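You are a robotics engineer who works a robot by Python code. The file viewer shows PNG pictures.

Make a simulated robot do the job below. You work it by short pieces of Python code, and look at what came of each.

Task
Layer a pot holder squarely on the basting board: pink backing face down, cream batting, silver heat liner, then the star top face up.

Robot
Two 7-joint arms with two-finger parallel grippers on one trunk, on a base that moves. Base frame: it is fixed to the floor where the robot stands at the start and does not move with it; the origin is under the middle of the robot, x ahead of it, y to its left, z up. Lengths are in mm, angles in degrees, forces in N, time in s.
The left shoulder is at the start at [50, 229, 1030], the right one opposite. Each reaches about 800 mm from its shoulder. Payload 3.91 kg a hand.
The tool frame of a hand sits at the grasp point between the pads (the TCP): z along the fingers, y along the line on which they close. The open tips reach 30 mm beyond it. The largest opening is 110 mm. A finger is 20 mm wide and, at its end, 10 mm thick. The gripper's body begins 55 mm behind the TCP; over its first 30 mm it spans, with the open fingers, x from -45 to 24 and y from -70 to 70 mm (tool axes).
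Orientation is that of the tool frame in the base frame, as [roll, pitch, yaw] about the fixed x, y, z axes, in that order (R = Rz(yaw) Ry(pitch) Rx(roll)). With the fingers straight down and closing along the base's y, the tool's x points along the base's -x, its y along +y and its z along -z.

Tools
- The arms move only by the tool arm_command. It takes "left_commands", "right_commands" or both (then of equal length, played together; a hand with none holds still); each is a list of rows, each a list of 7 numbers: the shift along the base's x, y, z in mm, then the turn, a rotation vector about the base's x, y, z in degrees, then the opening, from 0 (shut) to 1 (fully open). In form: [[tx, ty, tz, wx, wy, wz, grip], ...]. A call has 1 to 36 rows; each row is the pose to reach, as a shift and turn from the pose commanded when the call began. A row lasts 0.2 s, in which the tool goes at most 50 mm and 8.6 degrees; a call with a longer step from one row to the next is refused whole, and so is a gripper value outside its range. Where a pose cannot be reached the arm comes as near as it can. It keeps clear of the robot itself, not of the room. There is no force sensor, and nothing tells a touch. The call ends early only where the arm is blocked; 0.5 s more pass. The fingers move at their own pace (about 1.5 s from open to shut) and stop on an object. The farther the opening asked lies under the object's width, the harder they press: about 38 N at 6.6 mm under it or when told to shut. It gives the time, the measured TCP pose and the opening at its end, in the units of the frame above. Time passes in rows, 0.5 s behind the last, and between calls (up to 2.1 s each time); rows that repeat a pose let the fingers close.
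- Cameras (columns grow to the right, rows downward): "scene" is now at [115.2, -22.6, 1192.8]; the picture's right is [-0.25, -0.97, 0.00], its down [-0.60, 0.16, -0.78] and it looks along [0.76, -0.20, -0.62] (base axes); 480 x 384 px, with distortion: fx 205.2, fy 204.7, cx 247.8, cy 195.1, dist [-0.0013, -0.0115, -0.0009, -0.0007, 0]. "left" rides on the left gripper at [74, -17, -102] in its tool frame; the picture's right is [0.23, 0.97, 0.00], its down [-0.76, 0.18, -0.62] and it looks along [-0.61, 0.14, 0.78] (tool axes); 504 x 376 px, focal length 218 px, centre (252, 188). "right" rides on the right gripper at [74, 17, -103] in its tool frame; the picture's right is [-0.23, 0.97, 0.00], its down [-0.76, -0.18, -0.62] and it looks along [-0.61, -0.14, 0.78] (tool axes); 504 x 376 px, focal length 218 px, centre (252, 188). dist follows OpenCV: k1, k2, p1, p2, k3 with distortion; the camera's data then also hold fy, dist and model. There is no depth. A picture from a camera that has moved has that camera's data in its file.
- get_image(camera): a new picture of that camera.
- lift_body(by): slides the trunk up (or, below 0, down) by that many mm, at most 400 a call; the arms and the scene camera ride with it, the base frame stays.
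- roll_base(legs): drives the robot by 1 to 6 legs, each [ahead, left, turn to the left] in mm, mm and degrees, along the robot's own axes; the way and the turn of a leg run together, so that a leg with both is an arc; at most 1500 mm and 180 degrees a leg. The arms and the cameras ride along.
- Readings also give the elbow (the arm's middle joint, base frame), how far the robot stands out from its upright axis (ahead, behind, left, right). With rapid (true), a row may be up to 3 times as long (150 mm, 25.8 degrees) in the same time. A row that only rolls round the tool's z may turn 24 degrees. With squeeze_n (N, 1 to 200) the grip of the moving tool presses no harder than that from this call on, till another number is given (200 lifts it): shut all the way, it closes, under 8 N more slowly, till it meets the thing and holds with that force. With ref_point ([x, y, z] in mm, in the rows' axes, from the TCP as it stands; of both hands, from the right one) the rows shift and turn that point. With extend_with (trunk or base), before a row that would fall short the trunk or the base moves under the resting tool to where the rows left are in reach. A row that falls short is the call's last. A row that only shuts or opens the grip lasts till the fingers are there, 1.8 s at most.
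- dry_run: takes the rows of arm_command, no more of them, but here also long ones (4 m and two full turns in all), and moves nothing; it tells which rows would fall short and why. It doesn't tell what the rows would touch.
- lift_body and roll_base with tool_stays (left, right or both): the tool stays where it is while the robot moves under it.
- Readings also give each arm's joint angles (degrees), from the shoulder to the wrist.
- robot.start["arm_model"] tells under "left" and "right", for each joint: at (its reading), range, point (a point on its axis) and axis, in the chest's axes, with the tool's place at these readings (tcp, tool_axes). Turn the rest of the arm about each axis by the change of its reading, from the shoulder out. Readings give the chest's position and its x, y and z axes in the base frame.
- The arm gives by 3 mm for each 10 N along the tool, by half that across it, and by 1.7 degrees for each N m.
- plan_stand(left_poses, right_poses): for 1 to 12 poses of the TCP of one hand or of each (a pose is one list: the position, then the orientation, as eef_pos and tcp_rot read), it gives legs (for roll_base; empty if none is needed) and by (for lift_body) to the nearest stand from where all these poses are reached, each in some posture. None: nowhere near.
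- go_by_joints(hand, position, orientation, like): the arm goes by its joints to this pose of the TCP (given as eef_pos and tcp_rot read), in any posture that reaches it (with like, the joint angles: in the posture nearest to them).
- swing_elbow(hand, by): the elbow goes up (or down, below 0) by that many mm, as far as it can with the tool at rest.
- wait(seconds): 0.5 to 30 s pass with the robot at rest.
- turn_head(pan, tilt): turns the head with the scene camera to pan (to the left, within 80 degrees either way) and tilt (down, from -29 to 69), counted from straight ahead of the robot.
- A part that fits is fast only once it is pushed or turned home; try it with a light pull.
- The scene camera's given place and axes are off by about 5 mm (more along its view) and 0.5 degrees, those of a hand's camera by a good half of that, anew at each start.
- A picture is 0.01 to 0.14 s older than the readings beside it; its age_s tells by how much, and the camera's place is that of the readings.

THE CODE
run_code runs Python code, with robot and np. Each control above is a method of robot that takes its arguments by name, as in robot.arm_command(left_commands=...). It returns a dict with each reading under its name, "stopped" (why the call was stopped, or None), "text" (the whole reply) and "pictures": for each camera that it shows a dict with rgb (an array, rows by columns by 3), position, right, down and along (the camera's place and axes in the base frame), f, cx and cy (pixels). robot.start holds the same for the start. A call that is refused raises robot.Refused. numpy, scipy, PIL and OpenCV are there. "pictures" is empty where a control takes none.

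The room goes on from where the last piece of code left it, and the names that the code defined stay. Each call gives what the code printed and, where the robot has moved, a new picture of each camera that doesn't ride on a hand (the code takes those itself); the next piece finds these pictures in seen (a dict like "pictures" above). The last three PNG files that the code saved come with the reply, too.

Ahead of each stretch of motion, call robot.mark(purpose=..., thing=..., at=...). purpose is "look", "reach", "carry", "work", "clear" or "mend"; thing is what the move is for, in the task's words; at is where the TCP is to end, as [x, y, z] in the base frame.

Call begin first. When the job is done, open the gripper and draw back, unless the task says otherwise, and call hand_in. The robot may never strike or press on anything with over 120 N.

Request:
begin()

```text
The code runs in /workdir/runs/start0.
clock: 0.0
left_eef_pos: [446.3, 155.6, 925.4]
left_tcp_rot: [180.0, 0.0, 180.0]
left_finger_gap: 110.1
left_joint angles: [78.8, 34.9, -59.6, 102.7, 85.7, -115.2, 64.4]
left_elbow: [312.0, 393.6, 987.2]
right_eef_pos: [314.8, -475.7, 912.8]
right_tcp_rot: [-179.9, 0.1, 180.0]
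right_finger_gap: 110.0
right_joint angles: [24.8, 113.3, -27.1, 113.6, 109.3, -81.4, 11.9]
right_elbow: [18.7, -517.9, 1139.5]
trunk travel left (down, up): [-250.0, 253.0]
robot x, y, heading: [-3.4, 0.7, 0.3]
stands out: [492.0, 295.0, 463.0, 581.0]
chest position: [-0.5, 1.3, 1030.2]
chest axes: [[1.0, 0.0, 0.0], [0.0, 1.0, 0.0], [0.0, 0.0, 1.0]]
head pan, tilt: [-14.7, 38.4]
at 0 s; pictures: scene
```

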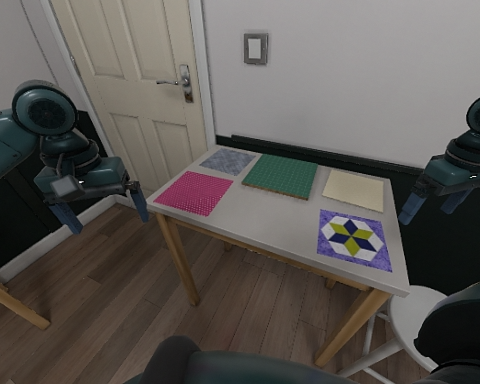

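```python
import numpy as np, cv2
from PIL import Image
print(robot.start.keys())
for k,v in robot.start.items():
    if k not in('pictures',): print(k, v)
p=robot.start['pictures']['scene']
print({k:v for k,v in p.items() if k!='rgb'})
def save(p,name,scale=2,crop=None):
    a=p['rgb'] if isinstance(p,dict) else p
    if crop is not None: a=a[crop[1]:crop[3],crop[0]:crop[2]]
    Image.fromarray(np.asarray(a).astype(np.uint8)).resize((int(a.shape[1]*scale),int(a.shape[0]*scale)),Image.BICUBIC).save(name)
save(p,'s.png',4,(130,120,430,320))
for c in ('left','right'):
    r=robot.get_image(camera=c)
    q=r['pictures'][c]
    print({k:v for k,v in q.items() if k!='rgb'})
    save(q,c+'.png',2)
```

```text
dict_keys(['stopped', 'text', 'clock', 'left_eef_pos', 'left_tcp_rot', 'left_finger_gap', 'left_joint angles', 'left_elbow', 'right_eef_pos', 'right_tcp_rot', 'right_finger_gap', 'right_joint angles', 'right_elbow', 'trunk travel left (down, up)', 'robot x, y, heading', 'stands out', 'chest position', 'chest axes', 'head pan, tilt', 'pictures', 'arm_model'])
stopped None
text clock: 0.0
left_eef_pos: [446.3, 155.6, 925.4]
left_tcp_rot: [180.0, 0.0, 180.0]
left_finger_gap: 110.1
left_joint angles: [78.8, 34.9, -59.6, 102.7, 85.7, -115.2, 64.4]
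left_elbow: [312.0, 393.6, 987.2]
right_eef_pos: [314.8, -475.7, 912.8]
right_tcp_rot: [-179.9, 0.1, 180.0]
right_finger_gap: 110.0
right_joint angles: [24.8, 113.3, -27.1, 113.6, 109.3, -81.4, 11.9]
right_elbow: [18.7, -517.9, 1139.5]
trunk travel left (down, up): [-250.0, 253.0]
robot x, y, heading: [-3.4, 0.7, 0.3]
stands out: [492.0, 295.0, 463.0, 581.0]
chest position: [-0.5, 1.3, 1030.2]
chest axes: [[1.0, 0.0, 0.0], [0.0, 1.0, 0.0], [0.0, 0.0, 1.0]]
head pan, tilt: [-14.7, 38.4]
clock 0.0
left_eef_pos [446.3, 155.6, 925.4]
left_tcp_rot [180.0, 0.0, 180.0]
left_finger_gap 110.1
left_joint angles [78.8, 34.9, -59.6, 102.7, 85.7, -115.2, 64.4]
left_elbow [312.0, 393.6, 987.2]
right_eef_pos [314.8, -475.7, 912.8]
right_tcp_rot [-179.9, 0.1, 180.0]
right_finger_gap 110.0
right_joint angles [24.8, 113.3, -27.1, 113.6, 109.3, -81.4, 11.9]
right_elbow [18.7, -517.9, 1139.5]
trunk travel left (down, up) [-250.0, 253.0]
robot x, y, heading [-3.4, 0.7, 0.3]
stands out [492.0, 295.0, 463.0, 581.0]
chest position [-0.5, 1.3, 1030.2]
chest axes [[1.0, 0.0, 0.0], [0.0, 1.0, 0.0], [0.0, 0.0, 1.0]]
head pan, tilt [-14.7, 38.4]
arm_model {'left': {'at': [78.83, 34.9, -59.64, 102.66, 85.74, -115.17, 64.35], 'range': [[-66.0, 170.0], [-23.0, 147.0], [-147.0, 147.0], [2.0, 144.0], [-164.0, 164.0], [-115.0, 115.0], [-172.0, 172.0]], 'point': [[50.0, 164.6, 0.0], [50.0, 229.0, 0.0], [124.8, 282.2, -14.8], [311.1, 392.2, -41.2], [366.9, 322.0, -1.8], [446.9, 155.5, 85.0], [446.8, 155.5, 30.0]], 'axis': [[0.0, -1.0, 0.0], [0.1937, 0.0, 0.9811], [-0.8046, -0.5722, 0.1588], [0.1166, -0.4145, -0.9026], [-0.3918, 0.8159, -0.4253], [-0.9015, -0.4328, 0.0001], [0.0001, 0.0, 1.0]], 'slides': [False, False, False, False, False, False, False], 'tcp': [446.8, 155.5, -105.0], 'tool_axes': [[-1.0, 0.0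, 0.0001], [0.0, 1.0, 0.0], [-0.0001, 0.0, -1.0]]}, 'right': {'at': [24.85, 113.28, -27.12, 113.61, 109.27, -81.36, 11.86], 'range': [[-66.0, 170.0], [-23.0, 147.0], [-147.0, 147.0], [2.0, 144.0], [-164.0, 164.0], [-115.0, 115.0], [-172.0, 172.0]], 'point': [[50.0, -164.6, 0.0], [50.0, -229.0, 0.0], [34.6, -314.4, 33.4], [18.2, -517.4, 111.0], [115.9, -516.2, 103.3], [313.4, -474.8, 72.8], [313.4, -474.8, 17.8]], 'axis': [[0.0, -1.0, 0.0], [-0.9074, 0.0, -0.4202], [-0.1661, -0.9186, 0.3586], [0.0701, 0.3517, 0.9335], [0.9678, 0.2029, -0.1491], [0.2051, -0.9787, -0.0002], [0.001, 0.0004, -1.0]], 'slides': [False, False, False, False, False, False, False], 'tcp': [313.6, -474.7, -117.2], 'tool_axes': [[-1.0, 0.0004, -0.001], [0.0004, 1.0, 0.0004], [0.001, 0.0004, -1.0]]}}
{'position': array([ 115.2,  -22.6, 1192.8]), 'right': array([-0.2543, -0.9671,  0.    ]), 'down': array([-0.6014,  0.1581, -0.7832]), 'along': array([ 0.7574, -0.1992, -0.6218]), 'f': 205.2, 'cx': 247.8, 'cy': 195.1, 'fy': 204.7, 'dist': array([-0.0013, -0.0115, -0.0009, -0.0007,  0.    ]), 'model': 'radial', 'age_s': 0.045}
{'position': array([ 370.6,  138.9, 1027.4]), 'right': array([-2.278e-01,  9.738e-01, -4.000e-04]), 'down': array([0.7614, 0.1784, 0.6233]), 'along': array([ 0.6069,  0.1416, -0.782 ]), 'f': 217.5, 'cx': 252.0, 'cy': 188.0, 'age_s': 0.038}
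{'position': array([ 237.7, -458. , 1015.5]), 'right': array([ 2.272e-01,  9.739e-01, -1.000e-04]), 'down': array([ 0.7622, -0.1777,  0.6225]), 'along': array([ 0.6062, -0.1415, -0.7826]), 'f': 217.5, 'cx': 252.0, 'cy': 188.0, 'age_s': 0.046}
at 0 s; pictures: s.png, left.png, right.png
```

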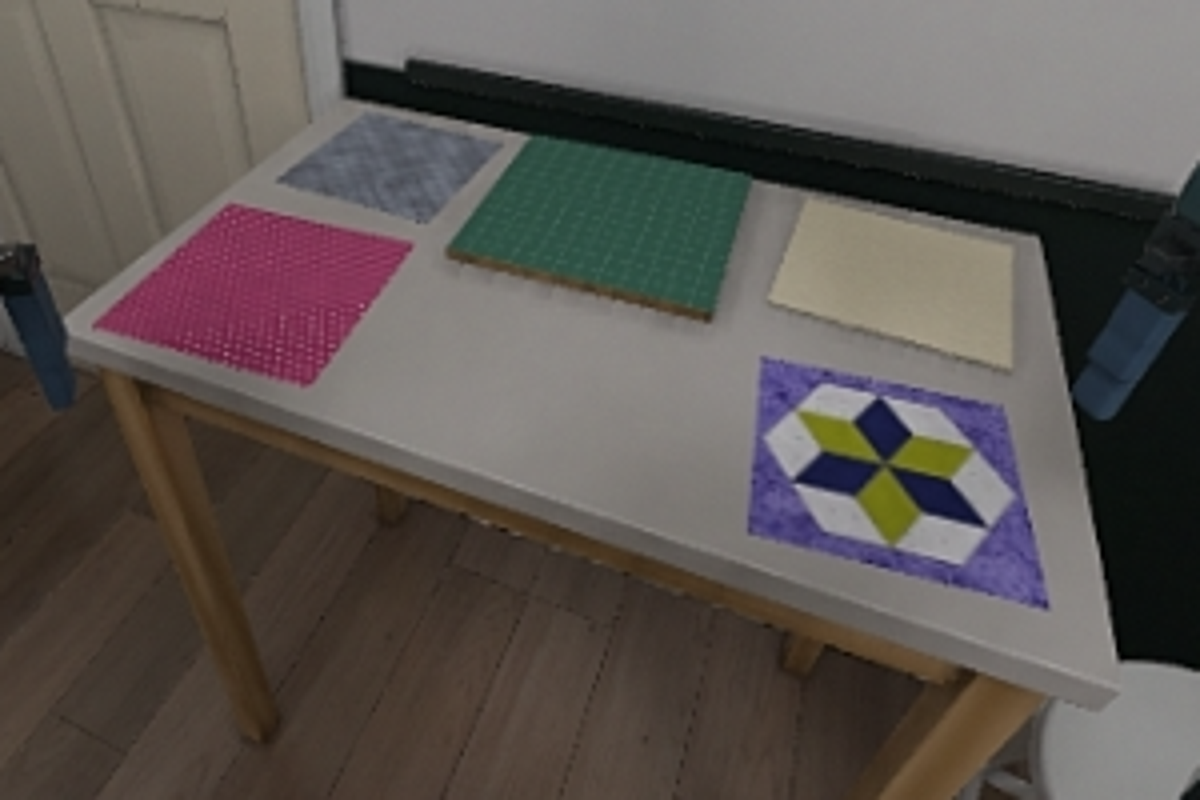

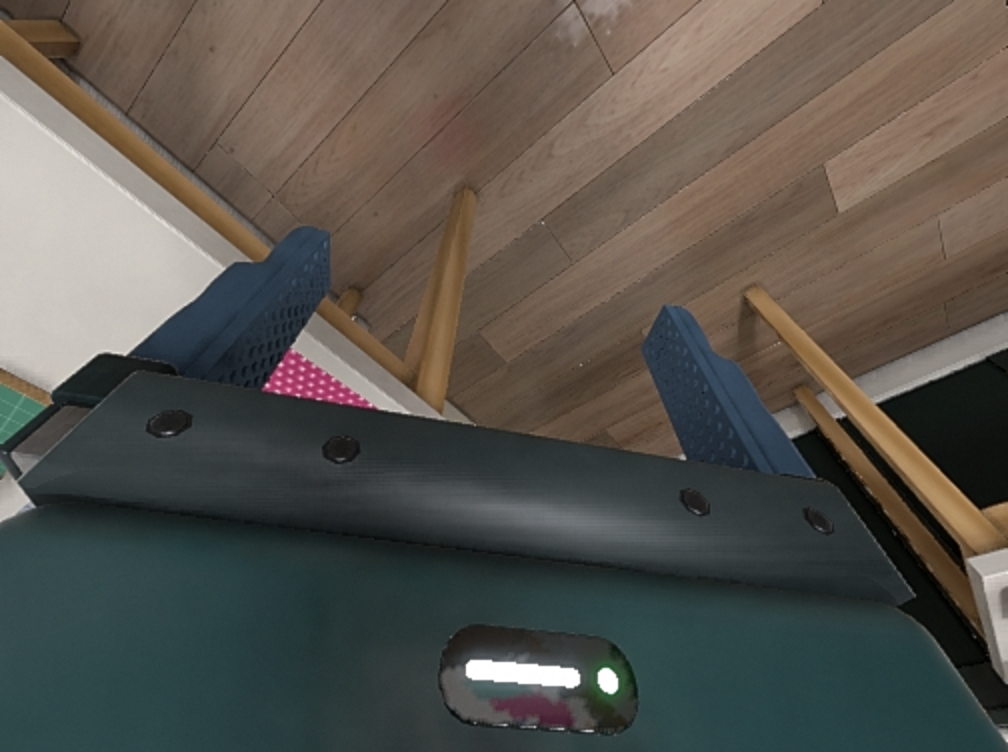

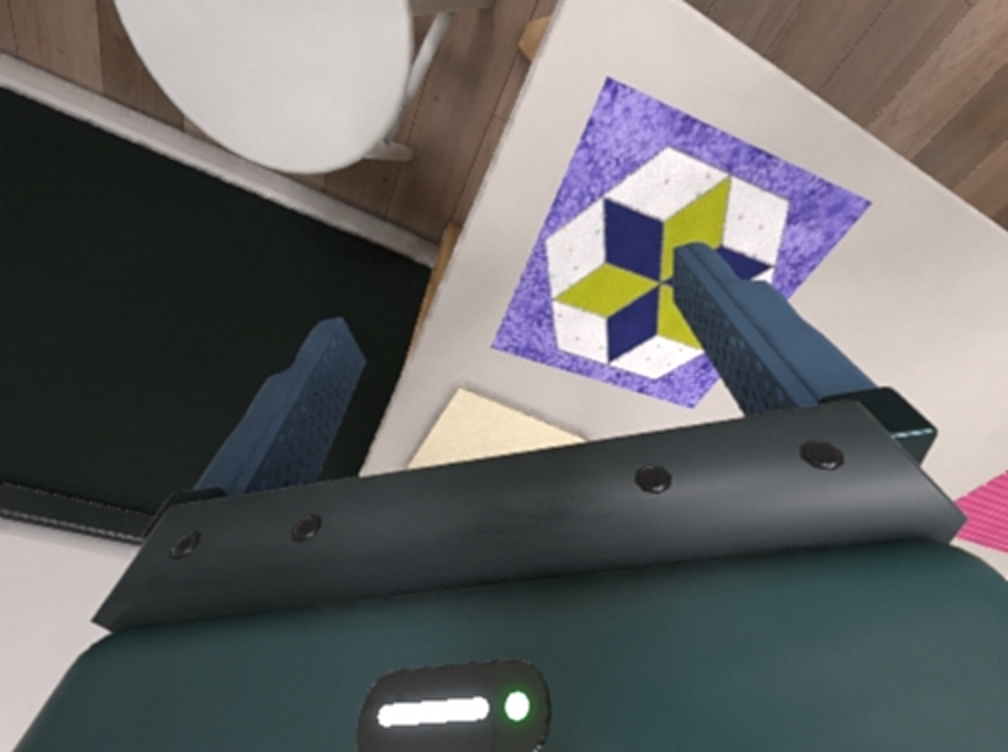

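```python
from scipy.spatial.transform import Rotation as Rot
def ray(p,u,v):
    if 'dist' in p:
        K=np.array([[p['f'],0,p['cx']],[0,p.get('fy',p['f']),p['cy']],[0,0,1.]])
        x,y=cv2.undistortPoints(np.array([[[u,v]]],float),K,np.array(p['dist'],float))[0,0]
    else:
        x,y=(u-p['cx'])/p['f'],(v-p['cy'])/p['f']
    d=x*np.array(p['right'])+y*np.array(p['down'])+np.array(p['along'])
    return np.array(p['position'],float),d/np.linalg.norm(d)
def onz(p,u,v,z):
    o,d=ray(p,u,v); return o+d*(z-o[2])/d[2]
def proj(p,X):
    X=np.atleast_2d(np.array(X,float))-np.array(p['position'])
    c=np.stack([X@np.array(p['right']),X@np.array(p['down']),X@np.array(p['along'])],1)
    x=c[:,0]/c[:,2];y=c[:,1]/c[:,2]
    if 'dist' in p:
        k1,k2,p1,p2,k3=p['dist'];r2=x*x+y*y;f=1+k1*r2+k2*r2**2+k3*r2**3
        x,y=x*f+2*p1*x*y+p2*(r2+2*x*x),y*f+p1*(r2+2*y*y)+2*p2*x*y
    return np.stack([x*p['f']+p['cx'],y*p.get('fy',p['f'])+p['cy']],1)
def tri(obs):
    A=np.zeros((3,3));b=np.zeros(3);R=[]
    for p,u,v in obs:
        o,d=ray(p,u,v);M=np.eye(3)-np.outer(d,d);A+=M;b+=M@o;R.append((o,M))
    X=np.linalg.solve(A,b)
    return X,[np.linalg.norm(M@(X-o)) for o,M in R]
S0=robot.start['pictures']['scene']
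R0=robot.get_image(camera='right')['pictures']['right']
L0=robot.get_image(camera='left')['pictures']['left']
def s4(x,y): return (130+(x+.5)/4-.5,120+(y+.5)/4-.5)
def h2(x,y): return ((x+.5)/2-.5,(y+.5)/2-.5)
for a,b in [((1049,609),(609,76)),((749,533),(872,203)),((1003,405),(491,347)),((761,356),(692,408)),((885,465),(661,284)),((1012,369),(461,387))]:
    print(tri([(S0,*s4(*a)),(R0,*h2(*b))]))
save(S0,'s.png',8,(145,135,325,225))
save(L0,'l.png',6,(100,150,250,230))
```

```text
(array([ 272.70583074, -410.93325267,  760.83112271]), [np.float64(6.983548819910026), np.float64(6.983548819910107)])
(array([ 366.63437383, -268.67079325,  759.20562283]), [np.float64(5.518513093248083), np.float64(5.51851309324825)])
(array([ 419.96975754, -509.00507897,  754.27469584]), [np.float64(7.4107731633303375), np.float64(7.410773163330375)])
(array([ 515.3797102 , -362.85368624,  754.46201916]), [np.float64(6.2413984069012125), np.float64(6.2413984069011414)])
(array([ 393.18709254, -387.09764799,  756.87619134]), [np.float64(5.953967557676439), np.float64(5.95396755767636)])
(array([ 449.53043577, -541.38550797,  756.50333922]), [np.float64(6.878267393054296), np.float64(6.878267393054289)])
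at 0 s; pictures: s.png, l.png
```

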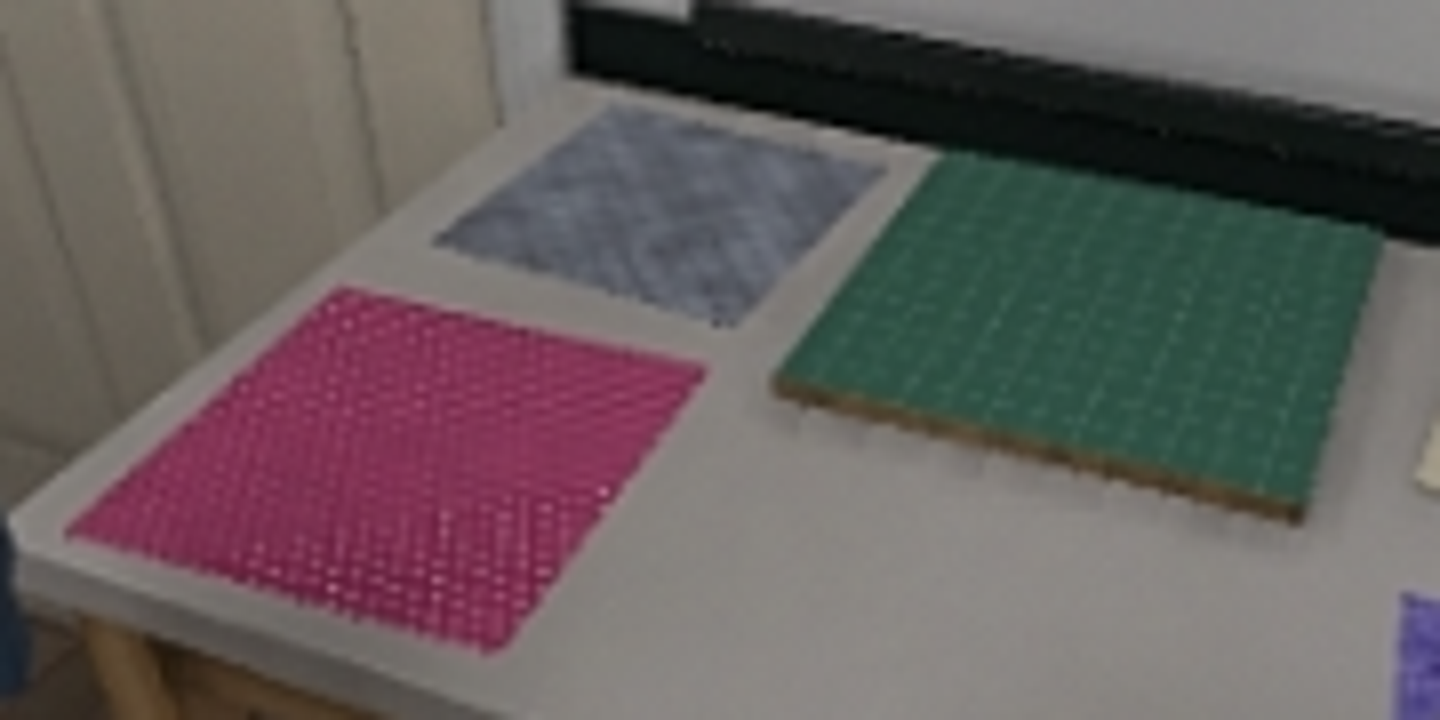

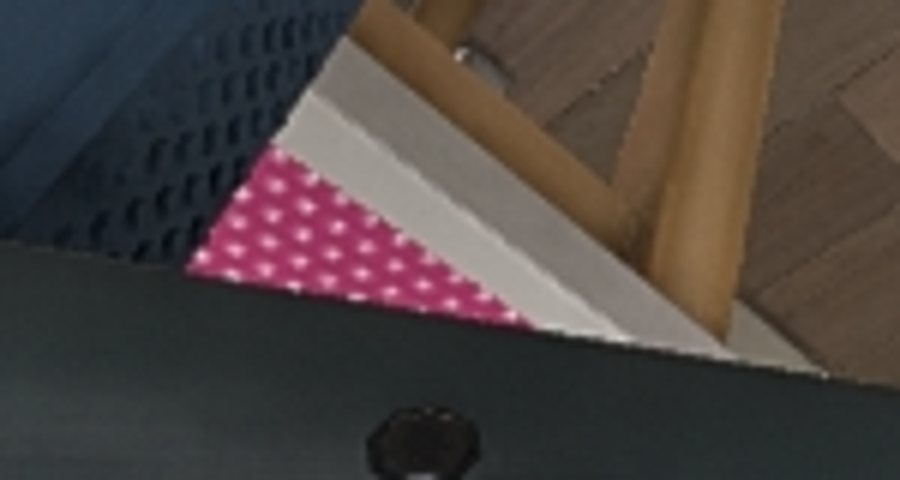

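```python
def s8(x,y): return (145+(x+.5)/8-.5,135+(y+.5)/8-.5)
Z=755
pcs={'pink':[s8(62,535),s8(503,657),s8(710,370),s8(337,285)],
'silver':[s8(432,242),s8(728,331),s8(888,168),s8(615,103)],
'board':[s8(773,377),s8(1304,505),s8(1385,230),s8(943,148)],
'cream':[s4(768,302),s4(1012,369),s4(1014,241),s4(806,197)],
'star':[s4(749,533),s4(1049,609),s4(1003,405),s4(761,356)],
'table':[s4(66,320),s4(1118,688),s4(1040,236),s4(346,98)]}
for k,v in pcs.items():
    P=np.array([onz(S0,*c,Z+(18 if k=='board' else 0)) for c in v])
    d=np.roll(P,-1,0)-P
    print(k,P[:,:2].round(0).tolist(),'c',P.mean(0).round(0),np.linalg.norm(d,axis=1).round(0),np.degrees(np.arctan2(d[:,1],d[:,0])).round(1))
def topview(p,z,x0,x1,y0,y1,res=1.0):
    xs=np.arange(x1,x0,-res);ys=np.arange(y1,y0,-res)
    X,Y=np.meshgrid(xs,ys,indexing='ij')
    uv=proj(p,np.stack([X.ravel(),Y.ravel(),np.full(X.size,z)],1)).astype(np.float32).reshape(X.shape+(2,))
    return cv2.remap(np.asarray(p['rgb']).astype(np.uint8),uv[...,0],uv[...,1],cv2.INTER_CUBIC)
save(topview(S0,Z,150,1200,-850,300),'t.png',1)
```

```text
pink [[696.0, 151.0], [578.0, -18.0], [746.0, -132.0], [869.0, 35.0]] c [722.   9. 755.] [206. 204. 207. 208.] [-125.1  -34.2   53.8  146.2]
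silver [[900.0, -15.0], [777.0, -147.0], [919.0, -270.0], [1041.0, -134.0]] c [ 909. -142.  755.] [181. 188. 183. 185.] [-132.9  -40.9   48.1  139.8]
board [[708.0, -154.0], [564.0, -341.0], [756.0, -487.0], [901.0, -296.0]] c [ 732. -320.  773.] [236. 242. 239. 240.] [-127.5  -37.2   52.9  143.6]
cream [[584.0, -408.0], [459.0, -548.0], [607.0, -684.0], [729.0, -537.0]] c [ 595. -544.  755.] [187. 201. 191. 194.] [-131.5  -42.5   50.4  138.4]
star [[376.0, -272.0], [282.0, -415.0], [429.0, -512.0], [523.0, -366.0]] c [ 402. -392.  755.] [171. 176. 174. 175.] [-123.1  -33.5   57.   147.5]
table [[711.0, 172.0], [233.0, -415.0], [608.0, -715.0], [1086.0, -114.0]] c [ 659. -268.  755.] [757. 480. 767. 471.] [-129.2  -38.6   51.5  142.7]
at 0 s; pictures: t.png
```

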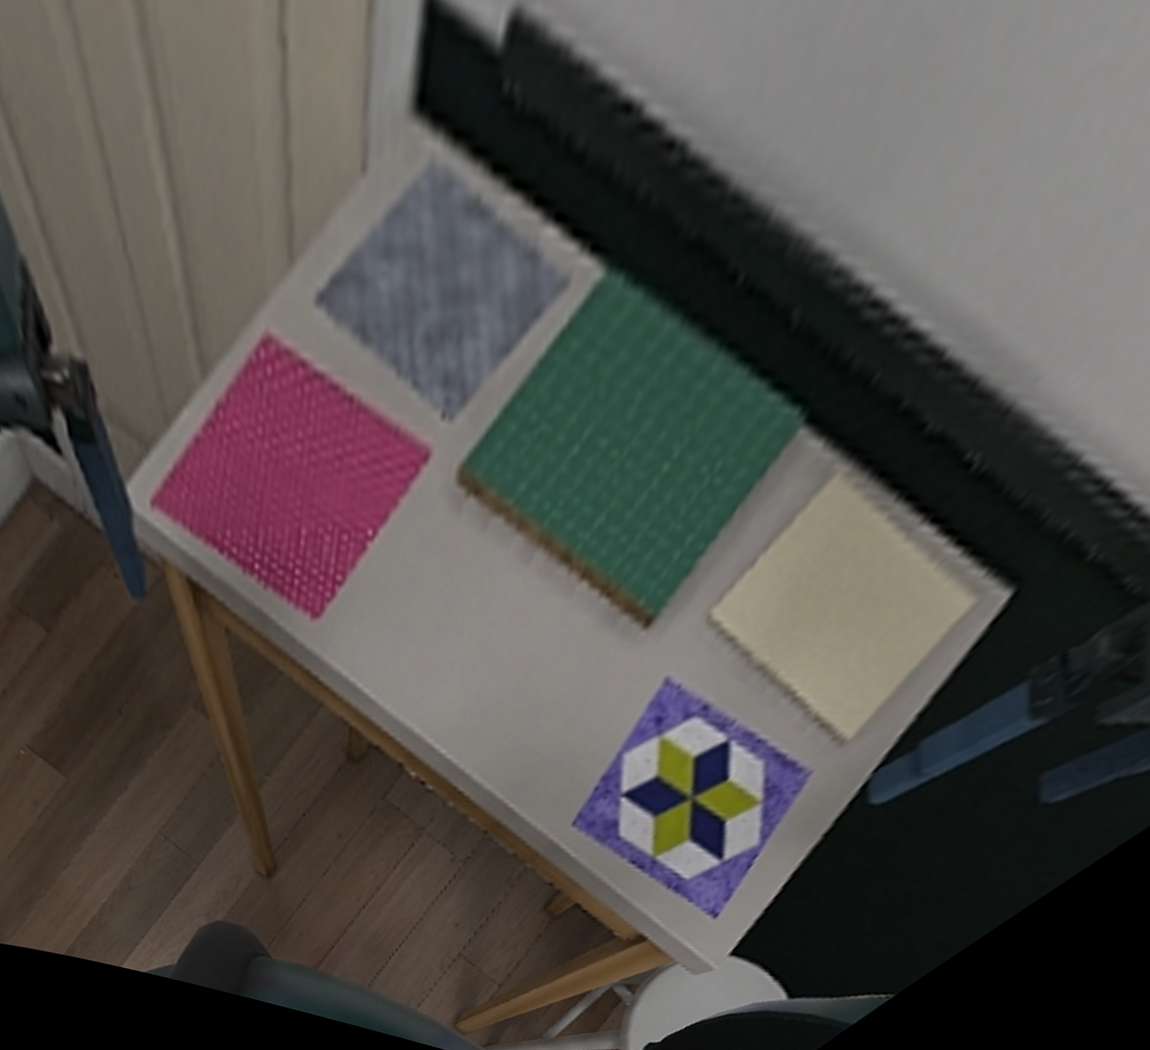

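```python
th=np.radians(-38.7); U=np.array([np.cos(th),np.sin(th),0]); V=np.array([-np.sin(th),np.cos(th),0]); O=np.array([472.,-121,0]); EZ=np.array([0,0,1.])
def T(X): X=np.array(X,float)-O; return np.stack([X@U,X@V,X[...,2]],-1)
def B(u,v,z): return O+u*U+v*V+z*EZ
print('robot',T([0,0,0]))
for n,p,c,z in [('FL foot',S0,s4(258,742),0),('FL foot L',L0,h2(468,190),0),('FR foot',S0,(319,366),0),('FR foot L',L0,h2(75,40),0),('BL foot',S0,s4(390,522),0),('BR foot',S0,s4(797,675),0),
  ('other leg',S0,(45,327),0),('other leg L',L0,h2(752,288),0),('other leg2',L0,h2(803,388),0),('other top',L0,h2(970,556),740),('door bot',S0,(128,205),0),('door bot2',S0,(160,222),0),('skirt',S0,(10,280),0),('skirt',S0,(112,208),0),
  ('stool',S0,(391,312),450),('stool',S0,(420,287),450),('stool',S0,(410,350),450),('stool foot',S0,(340,376),0),('stool foot',S0,(375,315),0)]:
    print(n,T(onz(p,*c,z)).round(0))
for k,v in pcs.items():
    P=np.array([onz(S0,*c,Z+(14 if k=='board' else 0)) for c in v]); print(k,T(P)[:,:2].round(0).tolist())
save(S0,'s.png',3)
```

```text
robot [-444.01751368 -200.6824545     0.        ]
FL foot [  6. 335.  -0.]
FL foot L [ -3. 310.   0.]
FR foot [  11. -348.    0.]
FR foot L [ 399. -345.    0.]
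BL foot [408. 344.   0.]
BR foot [ 411. -341.    0.]
other leg [-416.  980.    0.]
other leg L [-423.  949.    0.]
other leg2 [-432. 1387.    0.]
other top [-383.  908.  740.]
door bot [ 475. 1371.    0.]
door bot2 [429. 966.   0.]
skirt [-357. 1474.    0.]
skirt [ 389. 1466.    0.]
stool [ 126. -473.  450.]
stool [ 269. -582.  450.]
stool [  25. -519.  450.]
stool foot [  12. -440.    0.]
stool foot [ 356. -590.    0.]
pink [[5.0, 352.0], [18.0, 147.0], [221.0, 163.0], [212.0, 370.0]]
silver [[268.0, 351.0], [254.0, 170.0], [442.0, 163.0], [453.0, 346.0]]
board [[210.0, 124.0], [215.0, -114.0], [458.0, -107.0], [452.0, 134.0]]
cream [[267.0, -154.0], [257.0, -341.0], [458.0, -355.0], [461.0, -164.0]]
star [[19.0, -178.0], [36.0, -349.0], [211.0, -333.0], [193.0, -159.0]]
table [[4.0, 378.0], [-3.0, -379.0], [477.0, -378.0], [475.0, 389.0]]
at 0 s; pictures: s.png
```

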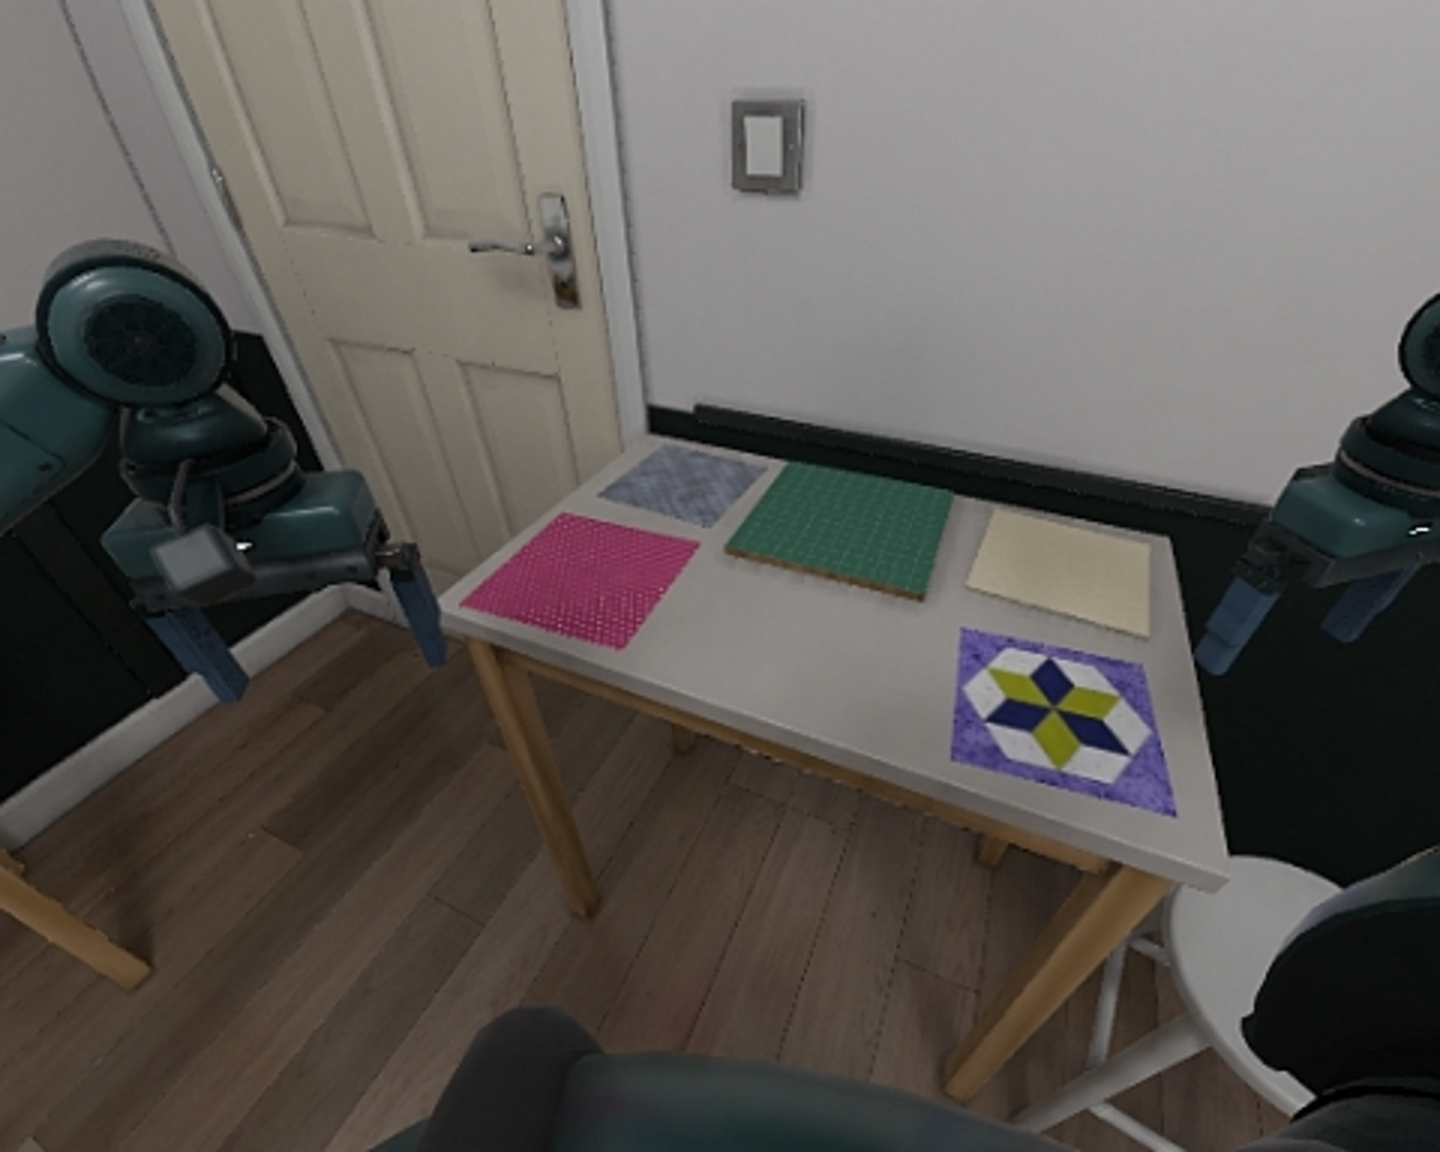

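```python
last=robot.start
def pose(r,h): return np.array(r[h+'_eef_pos'],float),Rot.from_euler('xyz',r[h+'_tcp_rot'],degrees=True)
cmd={h:[*pose(last,h),1.0] for h in('left','right')}
def ori(h,yaw,tilt=0,lean=0):
    # yaw: heading of the closing line; tilt: fingers point ahead; lean: wrist leans outward
    s=1 if h=='left' else -1
    R0=Rot.from_matrix(np.array([[0,s,0],[s,0,0],[0,0,-1.]]).T)
    return Rot.from_euler('z',yaw,degrees=True)*Rot.from_euler('y',-tilt,degrees=True)*Rot.from_euler('x',-s*lean,degrees=True)*R0
def row(h,p,R,g):
    p0,R0,_=cmd[h]
    return [*map(float,np.array(p)-p0),*map(float,np.degrees((R*R0.inv()).as_rotvec())),float(np.clip(g,0,1))]
def ease(t): return t*t*(3-2*t)
def mix(a,b,s):
    return (a[0]+(np.array(b[0])-a[0])*s, Rot.from_rotvec((b[1]*a[1].inv()).as_rotvec()*s)*a[1], a[2]+(b[2]-a[2])*s)
def line(a,b,n,e=True): return [mix(a,b,ease(i/n) if e else i/n) for i in range(1,n+1)]
def chk(h,P):
    Q=[tuple(cmd[h])]+list(P)
    return max(np.linalg.norm(np.array(b[0])-a[0]) for a,b in zip(Q,Q[1:])),max(np.degrees((b[1]*a[1].inv()).magnitude()) for a,b in zip(Q,Q[1:]))
def dry(L=None,R=None):
    kw={}
    if L: kw['left_commands']=[row('left',*x) for x in L]
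    if R: kw['right_commands']=[row('right',*x) for x in R]
    r=robot.dry_run(**kw); print(r['text']); return r
def show(r):
    for h in('left','right'):
        print(h,'T',T(r[h+'_eef_pos']).round(1),'cmdT',T(cmd[h][0]).round(1),'rot err',round(np.degrees((pose(r,h)[1]*cmd[h][1].inv()).magnitude()),2),'gap',r[h+'_finger_gap'],'q',r[h+'_joint angles'],'elb',T(r[h+'_elbow']).round(0))
    print('stopped',r['stopped'],'clock',r['clock'],'base',r['robot x, y, heading'],'chest z',r['chest position'][2])
def go(L=None,R=None,**kw):
    global last
    if L: kw['left_commands']=[row('left',*x) for x in L]
    if R: kw['right_commands']=[row('right',*x) for x in R]
    r=robot.arm_command(**kw); last=r
    if L: cmd['left']=list(L[-1])
    if R: cmd['right']=list(R[-1])
    show(r)
    if r['stopped']: print(r['text'])
    return r
print(ori('left',0).as_matrix().round(2),ori('left',0,30,10).as_matrix().round(2))
gl=(np.array([470,200,900.]),ori('left',0),0.42); gr=(np.array([470,35,900.]),ori('right',0),0.42)
L=line(cmd['left'],gl,18);R=line(cmd['right'],gr,18)
print(chk('left',L),chk('right',R))
r=dry(L,R)
print(r.keys())
for d in (150,130,110):
    print(d); dry([(np.array([470,100+d/2,790.]),ori('left',0),0.42)],[(np.array([470,100-d/2,790.]),ori('right',0),0.42)])
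```

```text
[[ 0.  1.  0.]
 [ 1.  0.  0.]
 [ 0.  0. -1.]] [[ 0.09  0.87  0.49]
 [ 0.98 -0.   -0.17]
 [-0.15  0.5  -0.85]]
(np.float64(4.678634739926805), np.float64(7.469135802469141)) (np.float64(44.30982934046124), np.float64(7.469150287011333))
right hand would fall short: row 12, 13, 14, 15, 16, 17, 18 (row 12: joint 1, 2 at its end (1 is at the shoulder); short by 16.0 mm and 3.0 degrees; another posture of the arm reaches the last pose; with extend_with the robot looks for a place from which the rows are in reach)
dict_keys(['stopped', 'text', 'right hand would fall short', 'pictures'])
150
every row is in reach
130
every row is in reach
110
every row is in reach
at 0 s; pictures: scene
```

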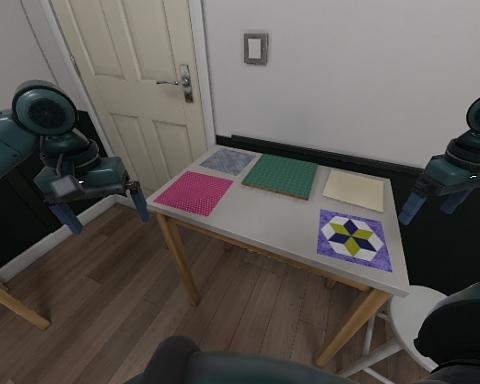

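```python
from scipy.optimize import least_squares
AM=robot.start['arm_model']
def fk(h,q):
    m=AM[h];R=np.eye(3);t=np.zeros(3);pts=[]
    for i in range(7):
        a=np.array(m['axis'][i]);a=a/np.linalg.norm(a);p=np.array(m['point'][i])
        pts.append(R@p+t)
        Ri=Rot.from_rotvec(a*np.radians(q[i]-m['at'][i])).as_matrix()
        t=R@(p-Ri@p)+t;R=R@Ri
    return R@np.array(m['tcp'])+t,R@np.array(m['tool_axes']).T,np.array(pts)
def ik(h,p,R,q0,w=0.02):
    rg=np.array(AM[h]['range']);q0=np.clip(q0,rg[:,0]+1,rg[:,1]-1)
    def f(q):
        P,M,_=fk(h,q)
        return np.r_[P-p,3*np.degrees((Rot.from_matrix(M)*R.inv()).as_rotvec()),w*(q-q0)]
    s=least_squares(f,q0,bounds=(rg[:,0],rg[:,1]))
    return s.x,np.linalg.norm(s.fun[:6])
ql=np.array(last['left_joint angles']);qr=np.array(last['right_joint angles'])
for h,g,q0s in (('left',gl,[ql,[80,50,-70,90,90,-95,150]]),('right',gr,[qr,ql,[90,30,-80,70,90,-95,150]])):
    for q0 in q0s:
        q,e=ik(h,g[0]-[0,0,1030],g[1],np.array(q0,float));print(h,q.round(0),round(e,1),fk(h,q)[2][3].round(0))
for z in (900,870,850):
  for y in (35,0,-50):
    g=(np.array([470,y,z*1.]),ori('right',0),0.42); print(z,y,end=' '); dry(None,line(cmd['right'],g,18))
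```

```text
left [  78.   41.  -63.   99.   84. -110.  -35.] 0.0 [292. 420. -40.]
left [ 36. -23.   7. 110. 141. 115.  67.] 92.4 [ 236.  110. -219.]
right [-66. 147.  72. 109. 106. -56. -18.] 105.7 [ 300. -382.  104.]
right [  85.    4.  -72.   78.   81. -106.  -18.] 0.0 [ 360. -233.  -21.]
right [  76.   -7. -102.    2.  164.  -81.  172.] 371.2 [ 345. -171.  -77.]
900 35 right hand would fall short: row 12, 13, 14, 15, 16, 17, 18 (row 12: joint 1, 2 at its end (1 is at the shoulder); short by 16.0 mm and 3.0 degrees; another posture of the arm reaches the last pose; with extend_with the robot looks for a place from which the rows are in reach)
900 0 right hand would fall short: row 13, 14, 15, 16, 17, 18 (row 13: joint 1, 2 at its end (1 is at the shoulder); short by 28.0 mm and 5.0 degrees; another posture of the arm reaches the last pose; with extend_with the robot looks for a place from which the rows are in reach)
900 -50 right hand would fall short: row 14, 15, 16, 17, 18 (row 14: joint 1, 2 at its end (1 is at the shoulder); short by 20.0 mm and 4.0 degrees; another posture of the arm reaches the last pose; with extend_with the robot looks for a place from which the rows are in reach)
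870 35 right hand would fall short: row 12, 13, 14, 15, 16, 17, 18 (row 12: joint 1, 2 at its end (1 is at the shoulder); short by 20.0 mm and 3.0 degrees; another posture of the arm reaches the last pose; with extend_with the robot looks for a place from which the rows are in reach)
870 0 right hand would fall short: row 13, 14, 15, 16, 17, 18 (row 13: joint 1, 2 at its end (1 is at the shoulder); short by 32.0 mm and 6.0 degrees; another posture of the arm reaches the last pose; with extend_with the robot looks for a place from which the rows are in reach)
870 -50 right hand would fall short: row 14, 15, 16, 17, 18 (row 14: joint 1, 2 at its end (1 is at the shoulder); short by 25.0 mm and 5.0 degrees; another posture of the arm reaches the last pose; with extend_with the robot looks for a place from which the rows are in reach)
850 35 right hand would fall short: row 12, 13, 14, 15, 16, 17, 18 (row 12: joint 1, 2 at its end (1 is at the shoulder); short by 23.0 mm and 3.0 degrees; another posture of the arm reaches the last pose; with extend_with the robot looks for a place from which the rows are in reach)
850 0 right hand would fall short: row 13, 14, 15, 16, 17, 18 (row 13: joint 1, 2 at its end (1 is at the shoulder); short by 35.0 mm and 6.0 degrees; another posture of the arm reaches the last pose; with extend_with the robot looks for a place from which the rows are in reach)
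850 -50 right hand would fall short: row 14, 15, 16, 17, 18 (row 14: joint 1, 2 at its end (1 is at the shoulder); short by 28.0 mm and 5.0 degrees; another posture of the arm reaches the last pose; with extend_with the robot looks for a place from which the rows are in reach)
at 0 s; pictures: scene
```

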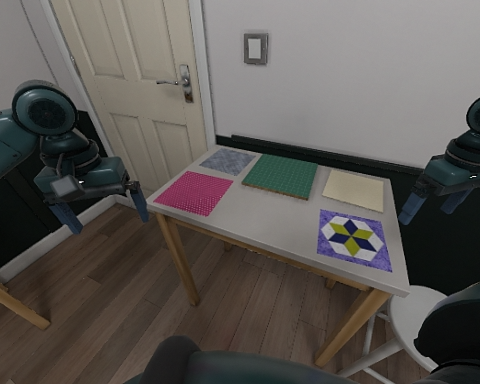

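```python
qg,e=ik('right',gr[0]-[0,0,1030],gr[1],np.array([95,10,-90,78,90,-95,-18.]))
print(qg.round(0),e,fk('right',qg)[2][3].round(0))
for s in np.linspace(0,1,7):
    P,M,pts=fk('right',qr+(qg-qr)*s);print((P+[0,0,1030]).round(0),M[:,2].round(2))
robot.mark(purpose='reach',thing='pink backing',at=gl[0].tolist())
r=go(line(cmd['left'],gl,16))
robot.mark(purpose='reach',thing='pink backing',at=gr[0].tolist())
r=robot.go_by_joints(hand='right',position=gr[0].tolist(),orientation=gr[1].as_euler('xyz',degrees=True).tolist(),like=qg.tolist());last=r
cmd['right']=[gr[0],gr[1],1.0]
show(r)
def pic(c): return robot.get_image(camera=c)['pictures'][c]
L1=pic('left');R1=pic('right');S1=pic('scene')
save(L1,'l.png');save(R1,'r.png')
```

```text
[ 95.   6. -86.  78.  94. -95. -18.] 0.0007696763857291051 [ 359. -243.   30.]
[ 313. -475.  913.] [-0.  0. -1.]
[ 353. -440.  862.] [ 0.03  0.23 -0.97]
[ 405. -367.  829.] [-0.01  0.39 -0.92]
[ 453. -267.  823.] [-0.09  0.45 -0.89]
[ 481. -157.  841.] [-0.16  0.39 -0.91]
[485. -53. 870.] [-0.14  0.23 -0.96]
[470.  35. 900.] [ 0.  0. -1.]
left T [-201.5  250.9  900.3] cmdT [-202.3  249.3  900. ] rot err 0.3 gap 45.9 q [88.9, 43.9, -77.6, 98.9, 91.3, -101.6, -34.9] elb [-489.  317. 1030.]
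right T [  99.1 -375.1  912.8] cmdT [  99.1 -375.1  912.8] rot err 0.0 gap 110.0 q [24.3, 113.7, -26.8, 113.5, 109.7, -81.1, 11.7] elb [-108. -593. 1142.]
stopped None clock 3.5 base [-3.4, 0.7, 0.3] chest z 1028.5
left T [-201.8  250.6  900.2] cmdT [-202.3  249.3  900. ] rot err 0.32 gap 45.9 q [88.5, 44.1, -78.5, 99.3, 90.9, -100.6, -34.8] elb [-490.  313. 1035.]
right T [-100.4  121.2  900.5] cmdT [-99.1 120.5 900. ] rot err 0.17 gap 110.0 q [92.0, 6.0, -82.7, 78.1, 90.2, -97.8, -17.7] elb [ -12. -166. 1051.]
stopped None clock 7.7 base [-3.4, 0.7, 0.3] chest z 1035.9
at 8 s; pictures: scene, l.png, r.png
```

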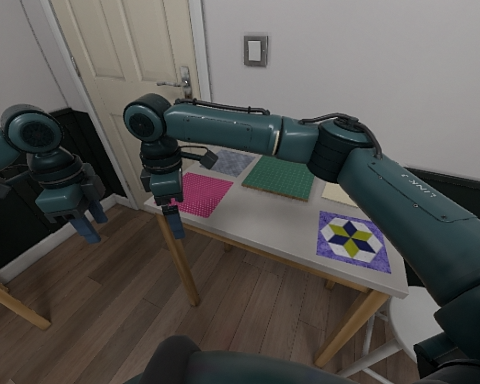

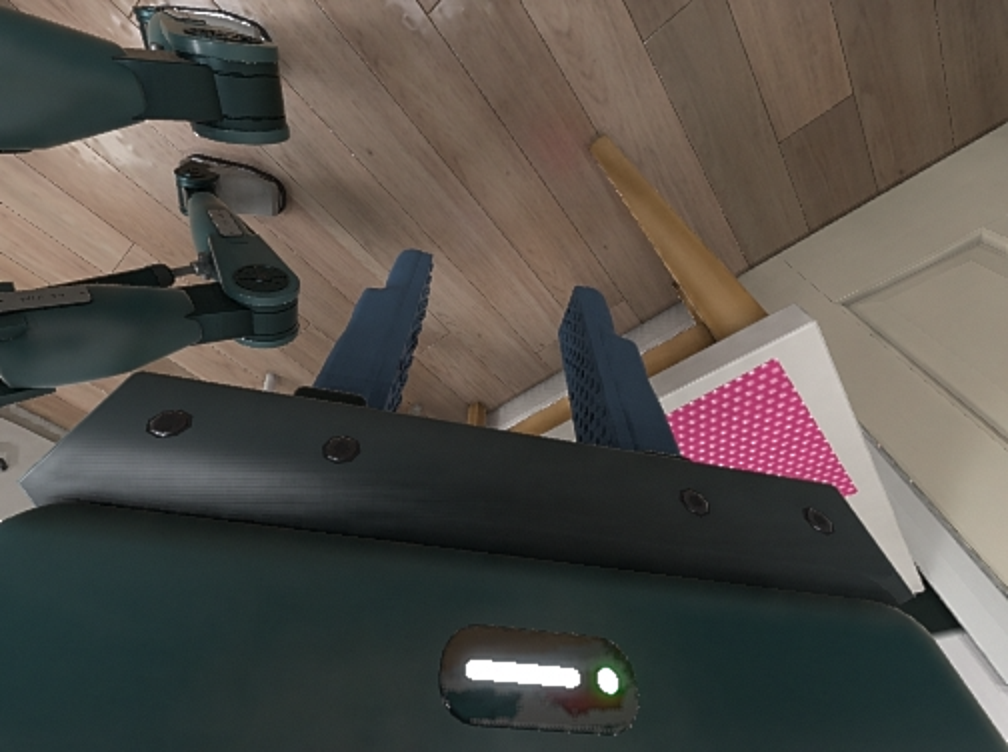

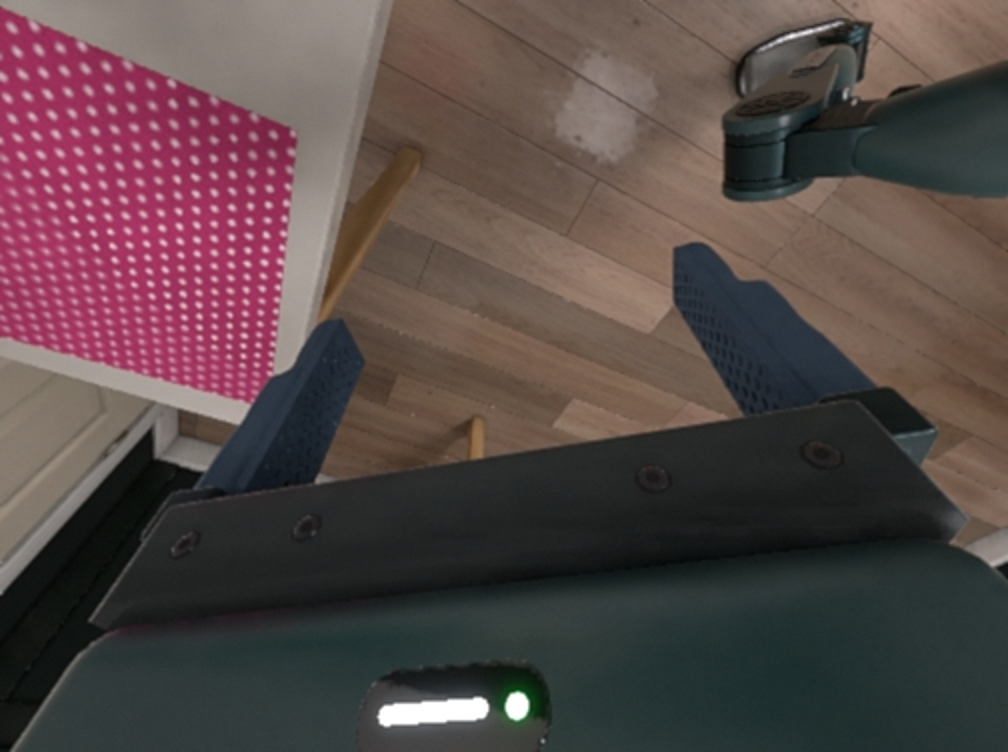

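```python
print('left knee inner front',tri([(L1,*h2(288,135)),(R1,*h2(724,122))]))
for z in (400,450,500,550,600): print(z,onz(L1,*h2(290,130),z).round(0),onz(L1,*h2(280,50),z).round(0),onz(R1,*h2(724,122),z).round(0),onz(R1,*h2(724,190),z).round(0),onz(L1,*h2(298,330),z).round(0))
print('feet',onz(L1,*h2(286,195),0),onz(R1,*h2(736,75),0))
X,e=tri([(L1,*h2(777,359)),(S0,*s8(62,535))]);print(T(X),e)
X,e=tri([(R1,*h2(296,129)),(S0,*s8(503,657))]);print(T(X),e)
X,e=tri([(L1,*h2(857,493)),(S0,*s8(337,285))]);print(T(X),e)
for z in (745,755,765):
    print(z,T(onz(L1,*h2(777,359),z)).round(0),T(onz(L1,*h2(857,493),z)).round(0),T(onz(R1,*h2(296,129),z)).round(0),T(onz(R1,*h2(268,403),z)).round(0),[T(onz(R0,*h2(*c),z))[:2].round(0).tolist() for c in[(872,203),(609,76),(491,347),(692,408)]])
for p in (L0,R0,L1,R1):print(p['position'],p['along'])
print(last['stands out'],last['trunk travel left (down, up)'])
```

```text
left knee inner front (array([205.91515965, 109.18986024, 378.01562529]), [np.float64(0.7136914841123934), np.float64(0.7136914841124424)])
400 [217. 121. 400.] [212. 200. 400.] [215. 104. 400.] [209. 185. 400.] [ 208. -176.  400.]
450 [236. 134. 450.] [232. 206. 450.] [235.  92. 450.] [230. 167. 450.] [ 229. -139.  450.]
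500 [256. 147. 500.] [251. 212. 500.] [255.  80. 500.] [250. 148. 500.] [ 249. -101.  500.]
550 [275. 159. 550.] [271. 219. 550.] [274.  68. 550.] [270. 129. 550.] [269. -64. 550.]
600 [295. 172. 600.] [291. 225. 600.] [294.  56. 600.] [290. 111. 600.] [289. -26. 600.]
feet [  42.42944152 -115.18568411    0.        ] [ 42.18886305 123.44887785   0.        ]
[-10.90361161 332.88644    767.56998114] [np.float64(4.710401856089728), np.float64(4.710401856089658)]
[  1.67705074 126.8934098  777.8532237 ] [np.float64(4.963052025434955), np.float64(4.963052025434938)]
[182.9986053  343.69036184 769.8152238 ] [np.float64(6.742644109095599), np.float64(6.742644109095661)]
745 [  6. 335. 745.] [216. 346. 745.] [ 15. 133. 745.] [  4. 340. 745.] [[6.0, -174.0], [21.0, -353.0], [201.0, -338.0], [184.0, -159.0]]
755 [ -4. 333. 755.] [197. 344. 755.] [ 12. 130. 755.] [  2. 329. 755.] [[6.0, -183.0], [21.0, -355.0], [194.0, -341.0], [179.0, -169.0]]
765 [-15. 332. 765.] [178. 342. 765.] [  8. 127. 765.] [ -1. 318. 765.] [[7.0, -192.0], [22.0, -357.0], [188.0, -343.0], [173.0, -178.0]]
[ 370.6  138.9 1027.4] [ 0.6069  0.1416 -0.782 ]
[ 237.7 -458.  1015.5] [ 0.6062 -0.1415 -0.7826]
[ 451.4  274.5 1000.9] [ 0.139  -0.6084 -0.7814]
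[ 451.4  -39.9 1002.1] [ 0.145   0.6045 -0.7833]
[540.0, 295.0, 498.0, 302.0] [-250.0, 253.0]
at 8 s; pictures: none, as the robot has not moved
```

```python
def drive(u,v,hd=-38.7,**kw):
    global last
    x,y,h=last['robot x, y, heading']
    d=B(u,v,0)[:2]-[x,y]
    c,s=np.cos(np.radians(h)),np.sin(np.radians(h))
    d=np.array([c*d[0]+s*d[1],-s*d[0]+c*d[1]]);t=np.radians(hd-h)
    if abs(t)>1e-4:
        d=np.linalg.solve(np.array([[np.sin(t),-(1-np.cos(t))],[1-np.cos(t),np.sin(t)]])/t,d)
    leg=[float(d[0]),float(d[1]),float(hd-h)];print('leg',leg)
    r=robot.roll_base(legs=[leg],**kw);last=r
    for k in cmd: cmd[k][0],cmd[k][1]=pose(r,k)
    show(r);x,y,h=r['robot x, y, heading'];print('base T',T([x,y,0]).round(1),h)
    return r
robot.mark(purpose='reach',thing='pink backing',at=B(220,310,900).tolist())
r=drive(-255,115)
L2=pic('left');R2=pic('right');S2=pic('scene')
save(L2,'l.png');save(R2,'r.png');save(S2,'s.png',3)
```

```text
leg [292.6100551612648, 239.5346599195333, -39.0]
left T [217.2 312.9 899.6] cmdT [217.2 312.9 899.6] rot err 0.0 gap 45.9 q [88.6, 44.1, -78.5, 99.3, 90.9, -100.6, -34.8] elb [  35.  543. 1034.]
right T [218.4 148.4 900.9] cmdT [218.4 148.4 900.9] rot err 0.0 gap 110.0 q [91.9, 6.0, -82.7, 78.1, 90.3, -97.8, -17.7] elb [ 109. -125. 1048.]
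stopped None clock 10.4 base [346.9, 124.8, -38.6] chest z 1036.1
base T [-251.3  113.6    0. ] -38.6
at 10 s; pictures: scene, l.png, r.png, s.png
```

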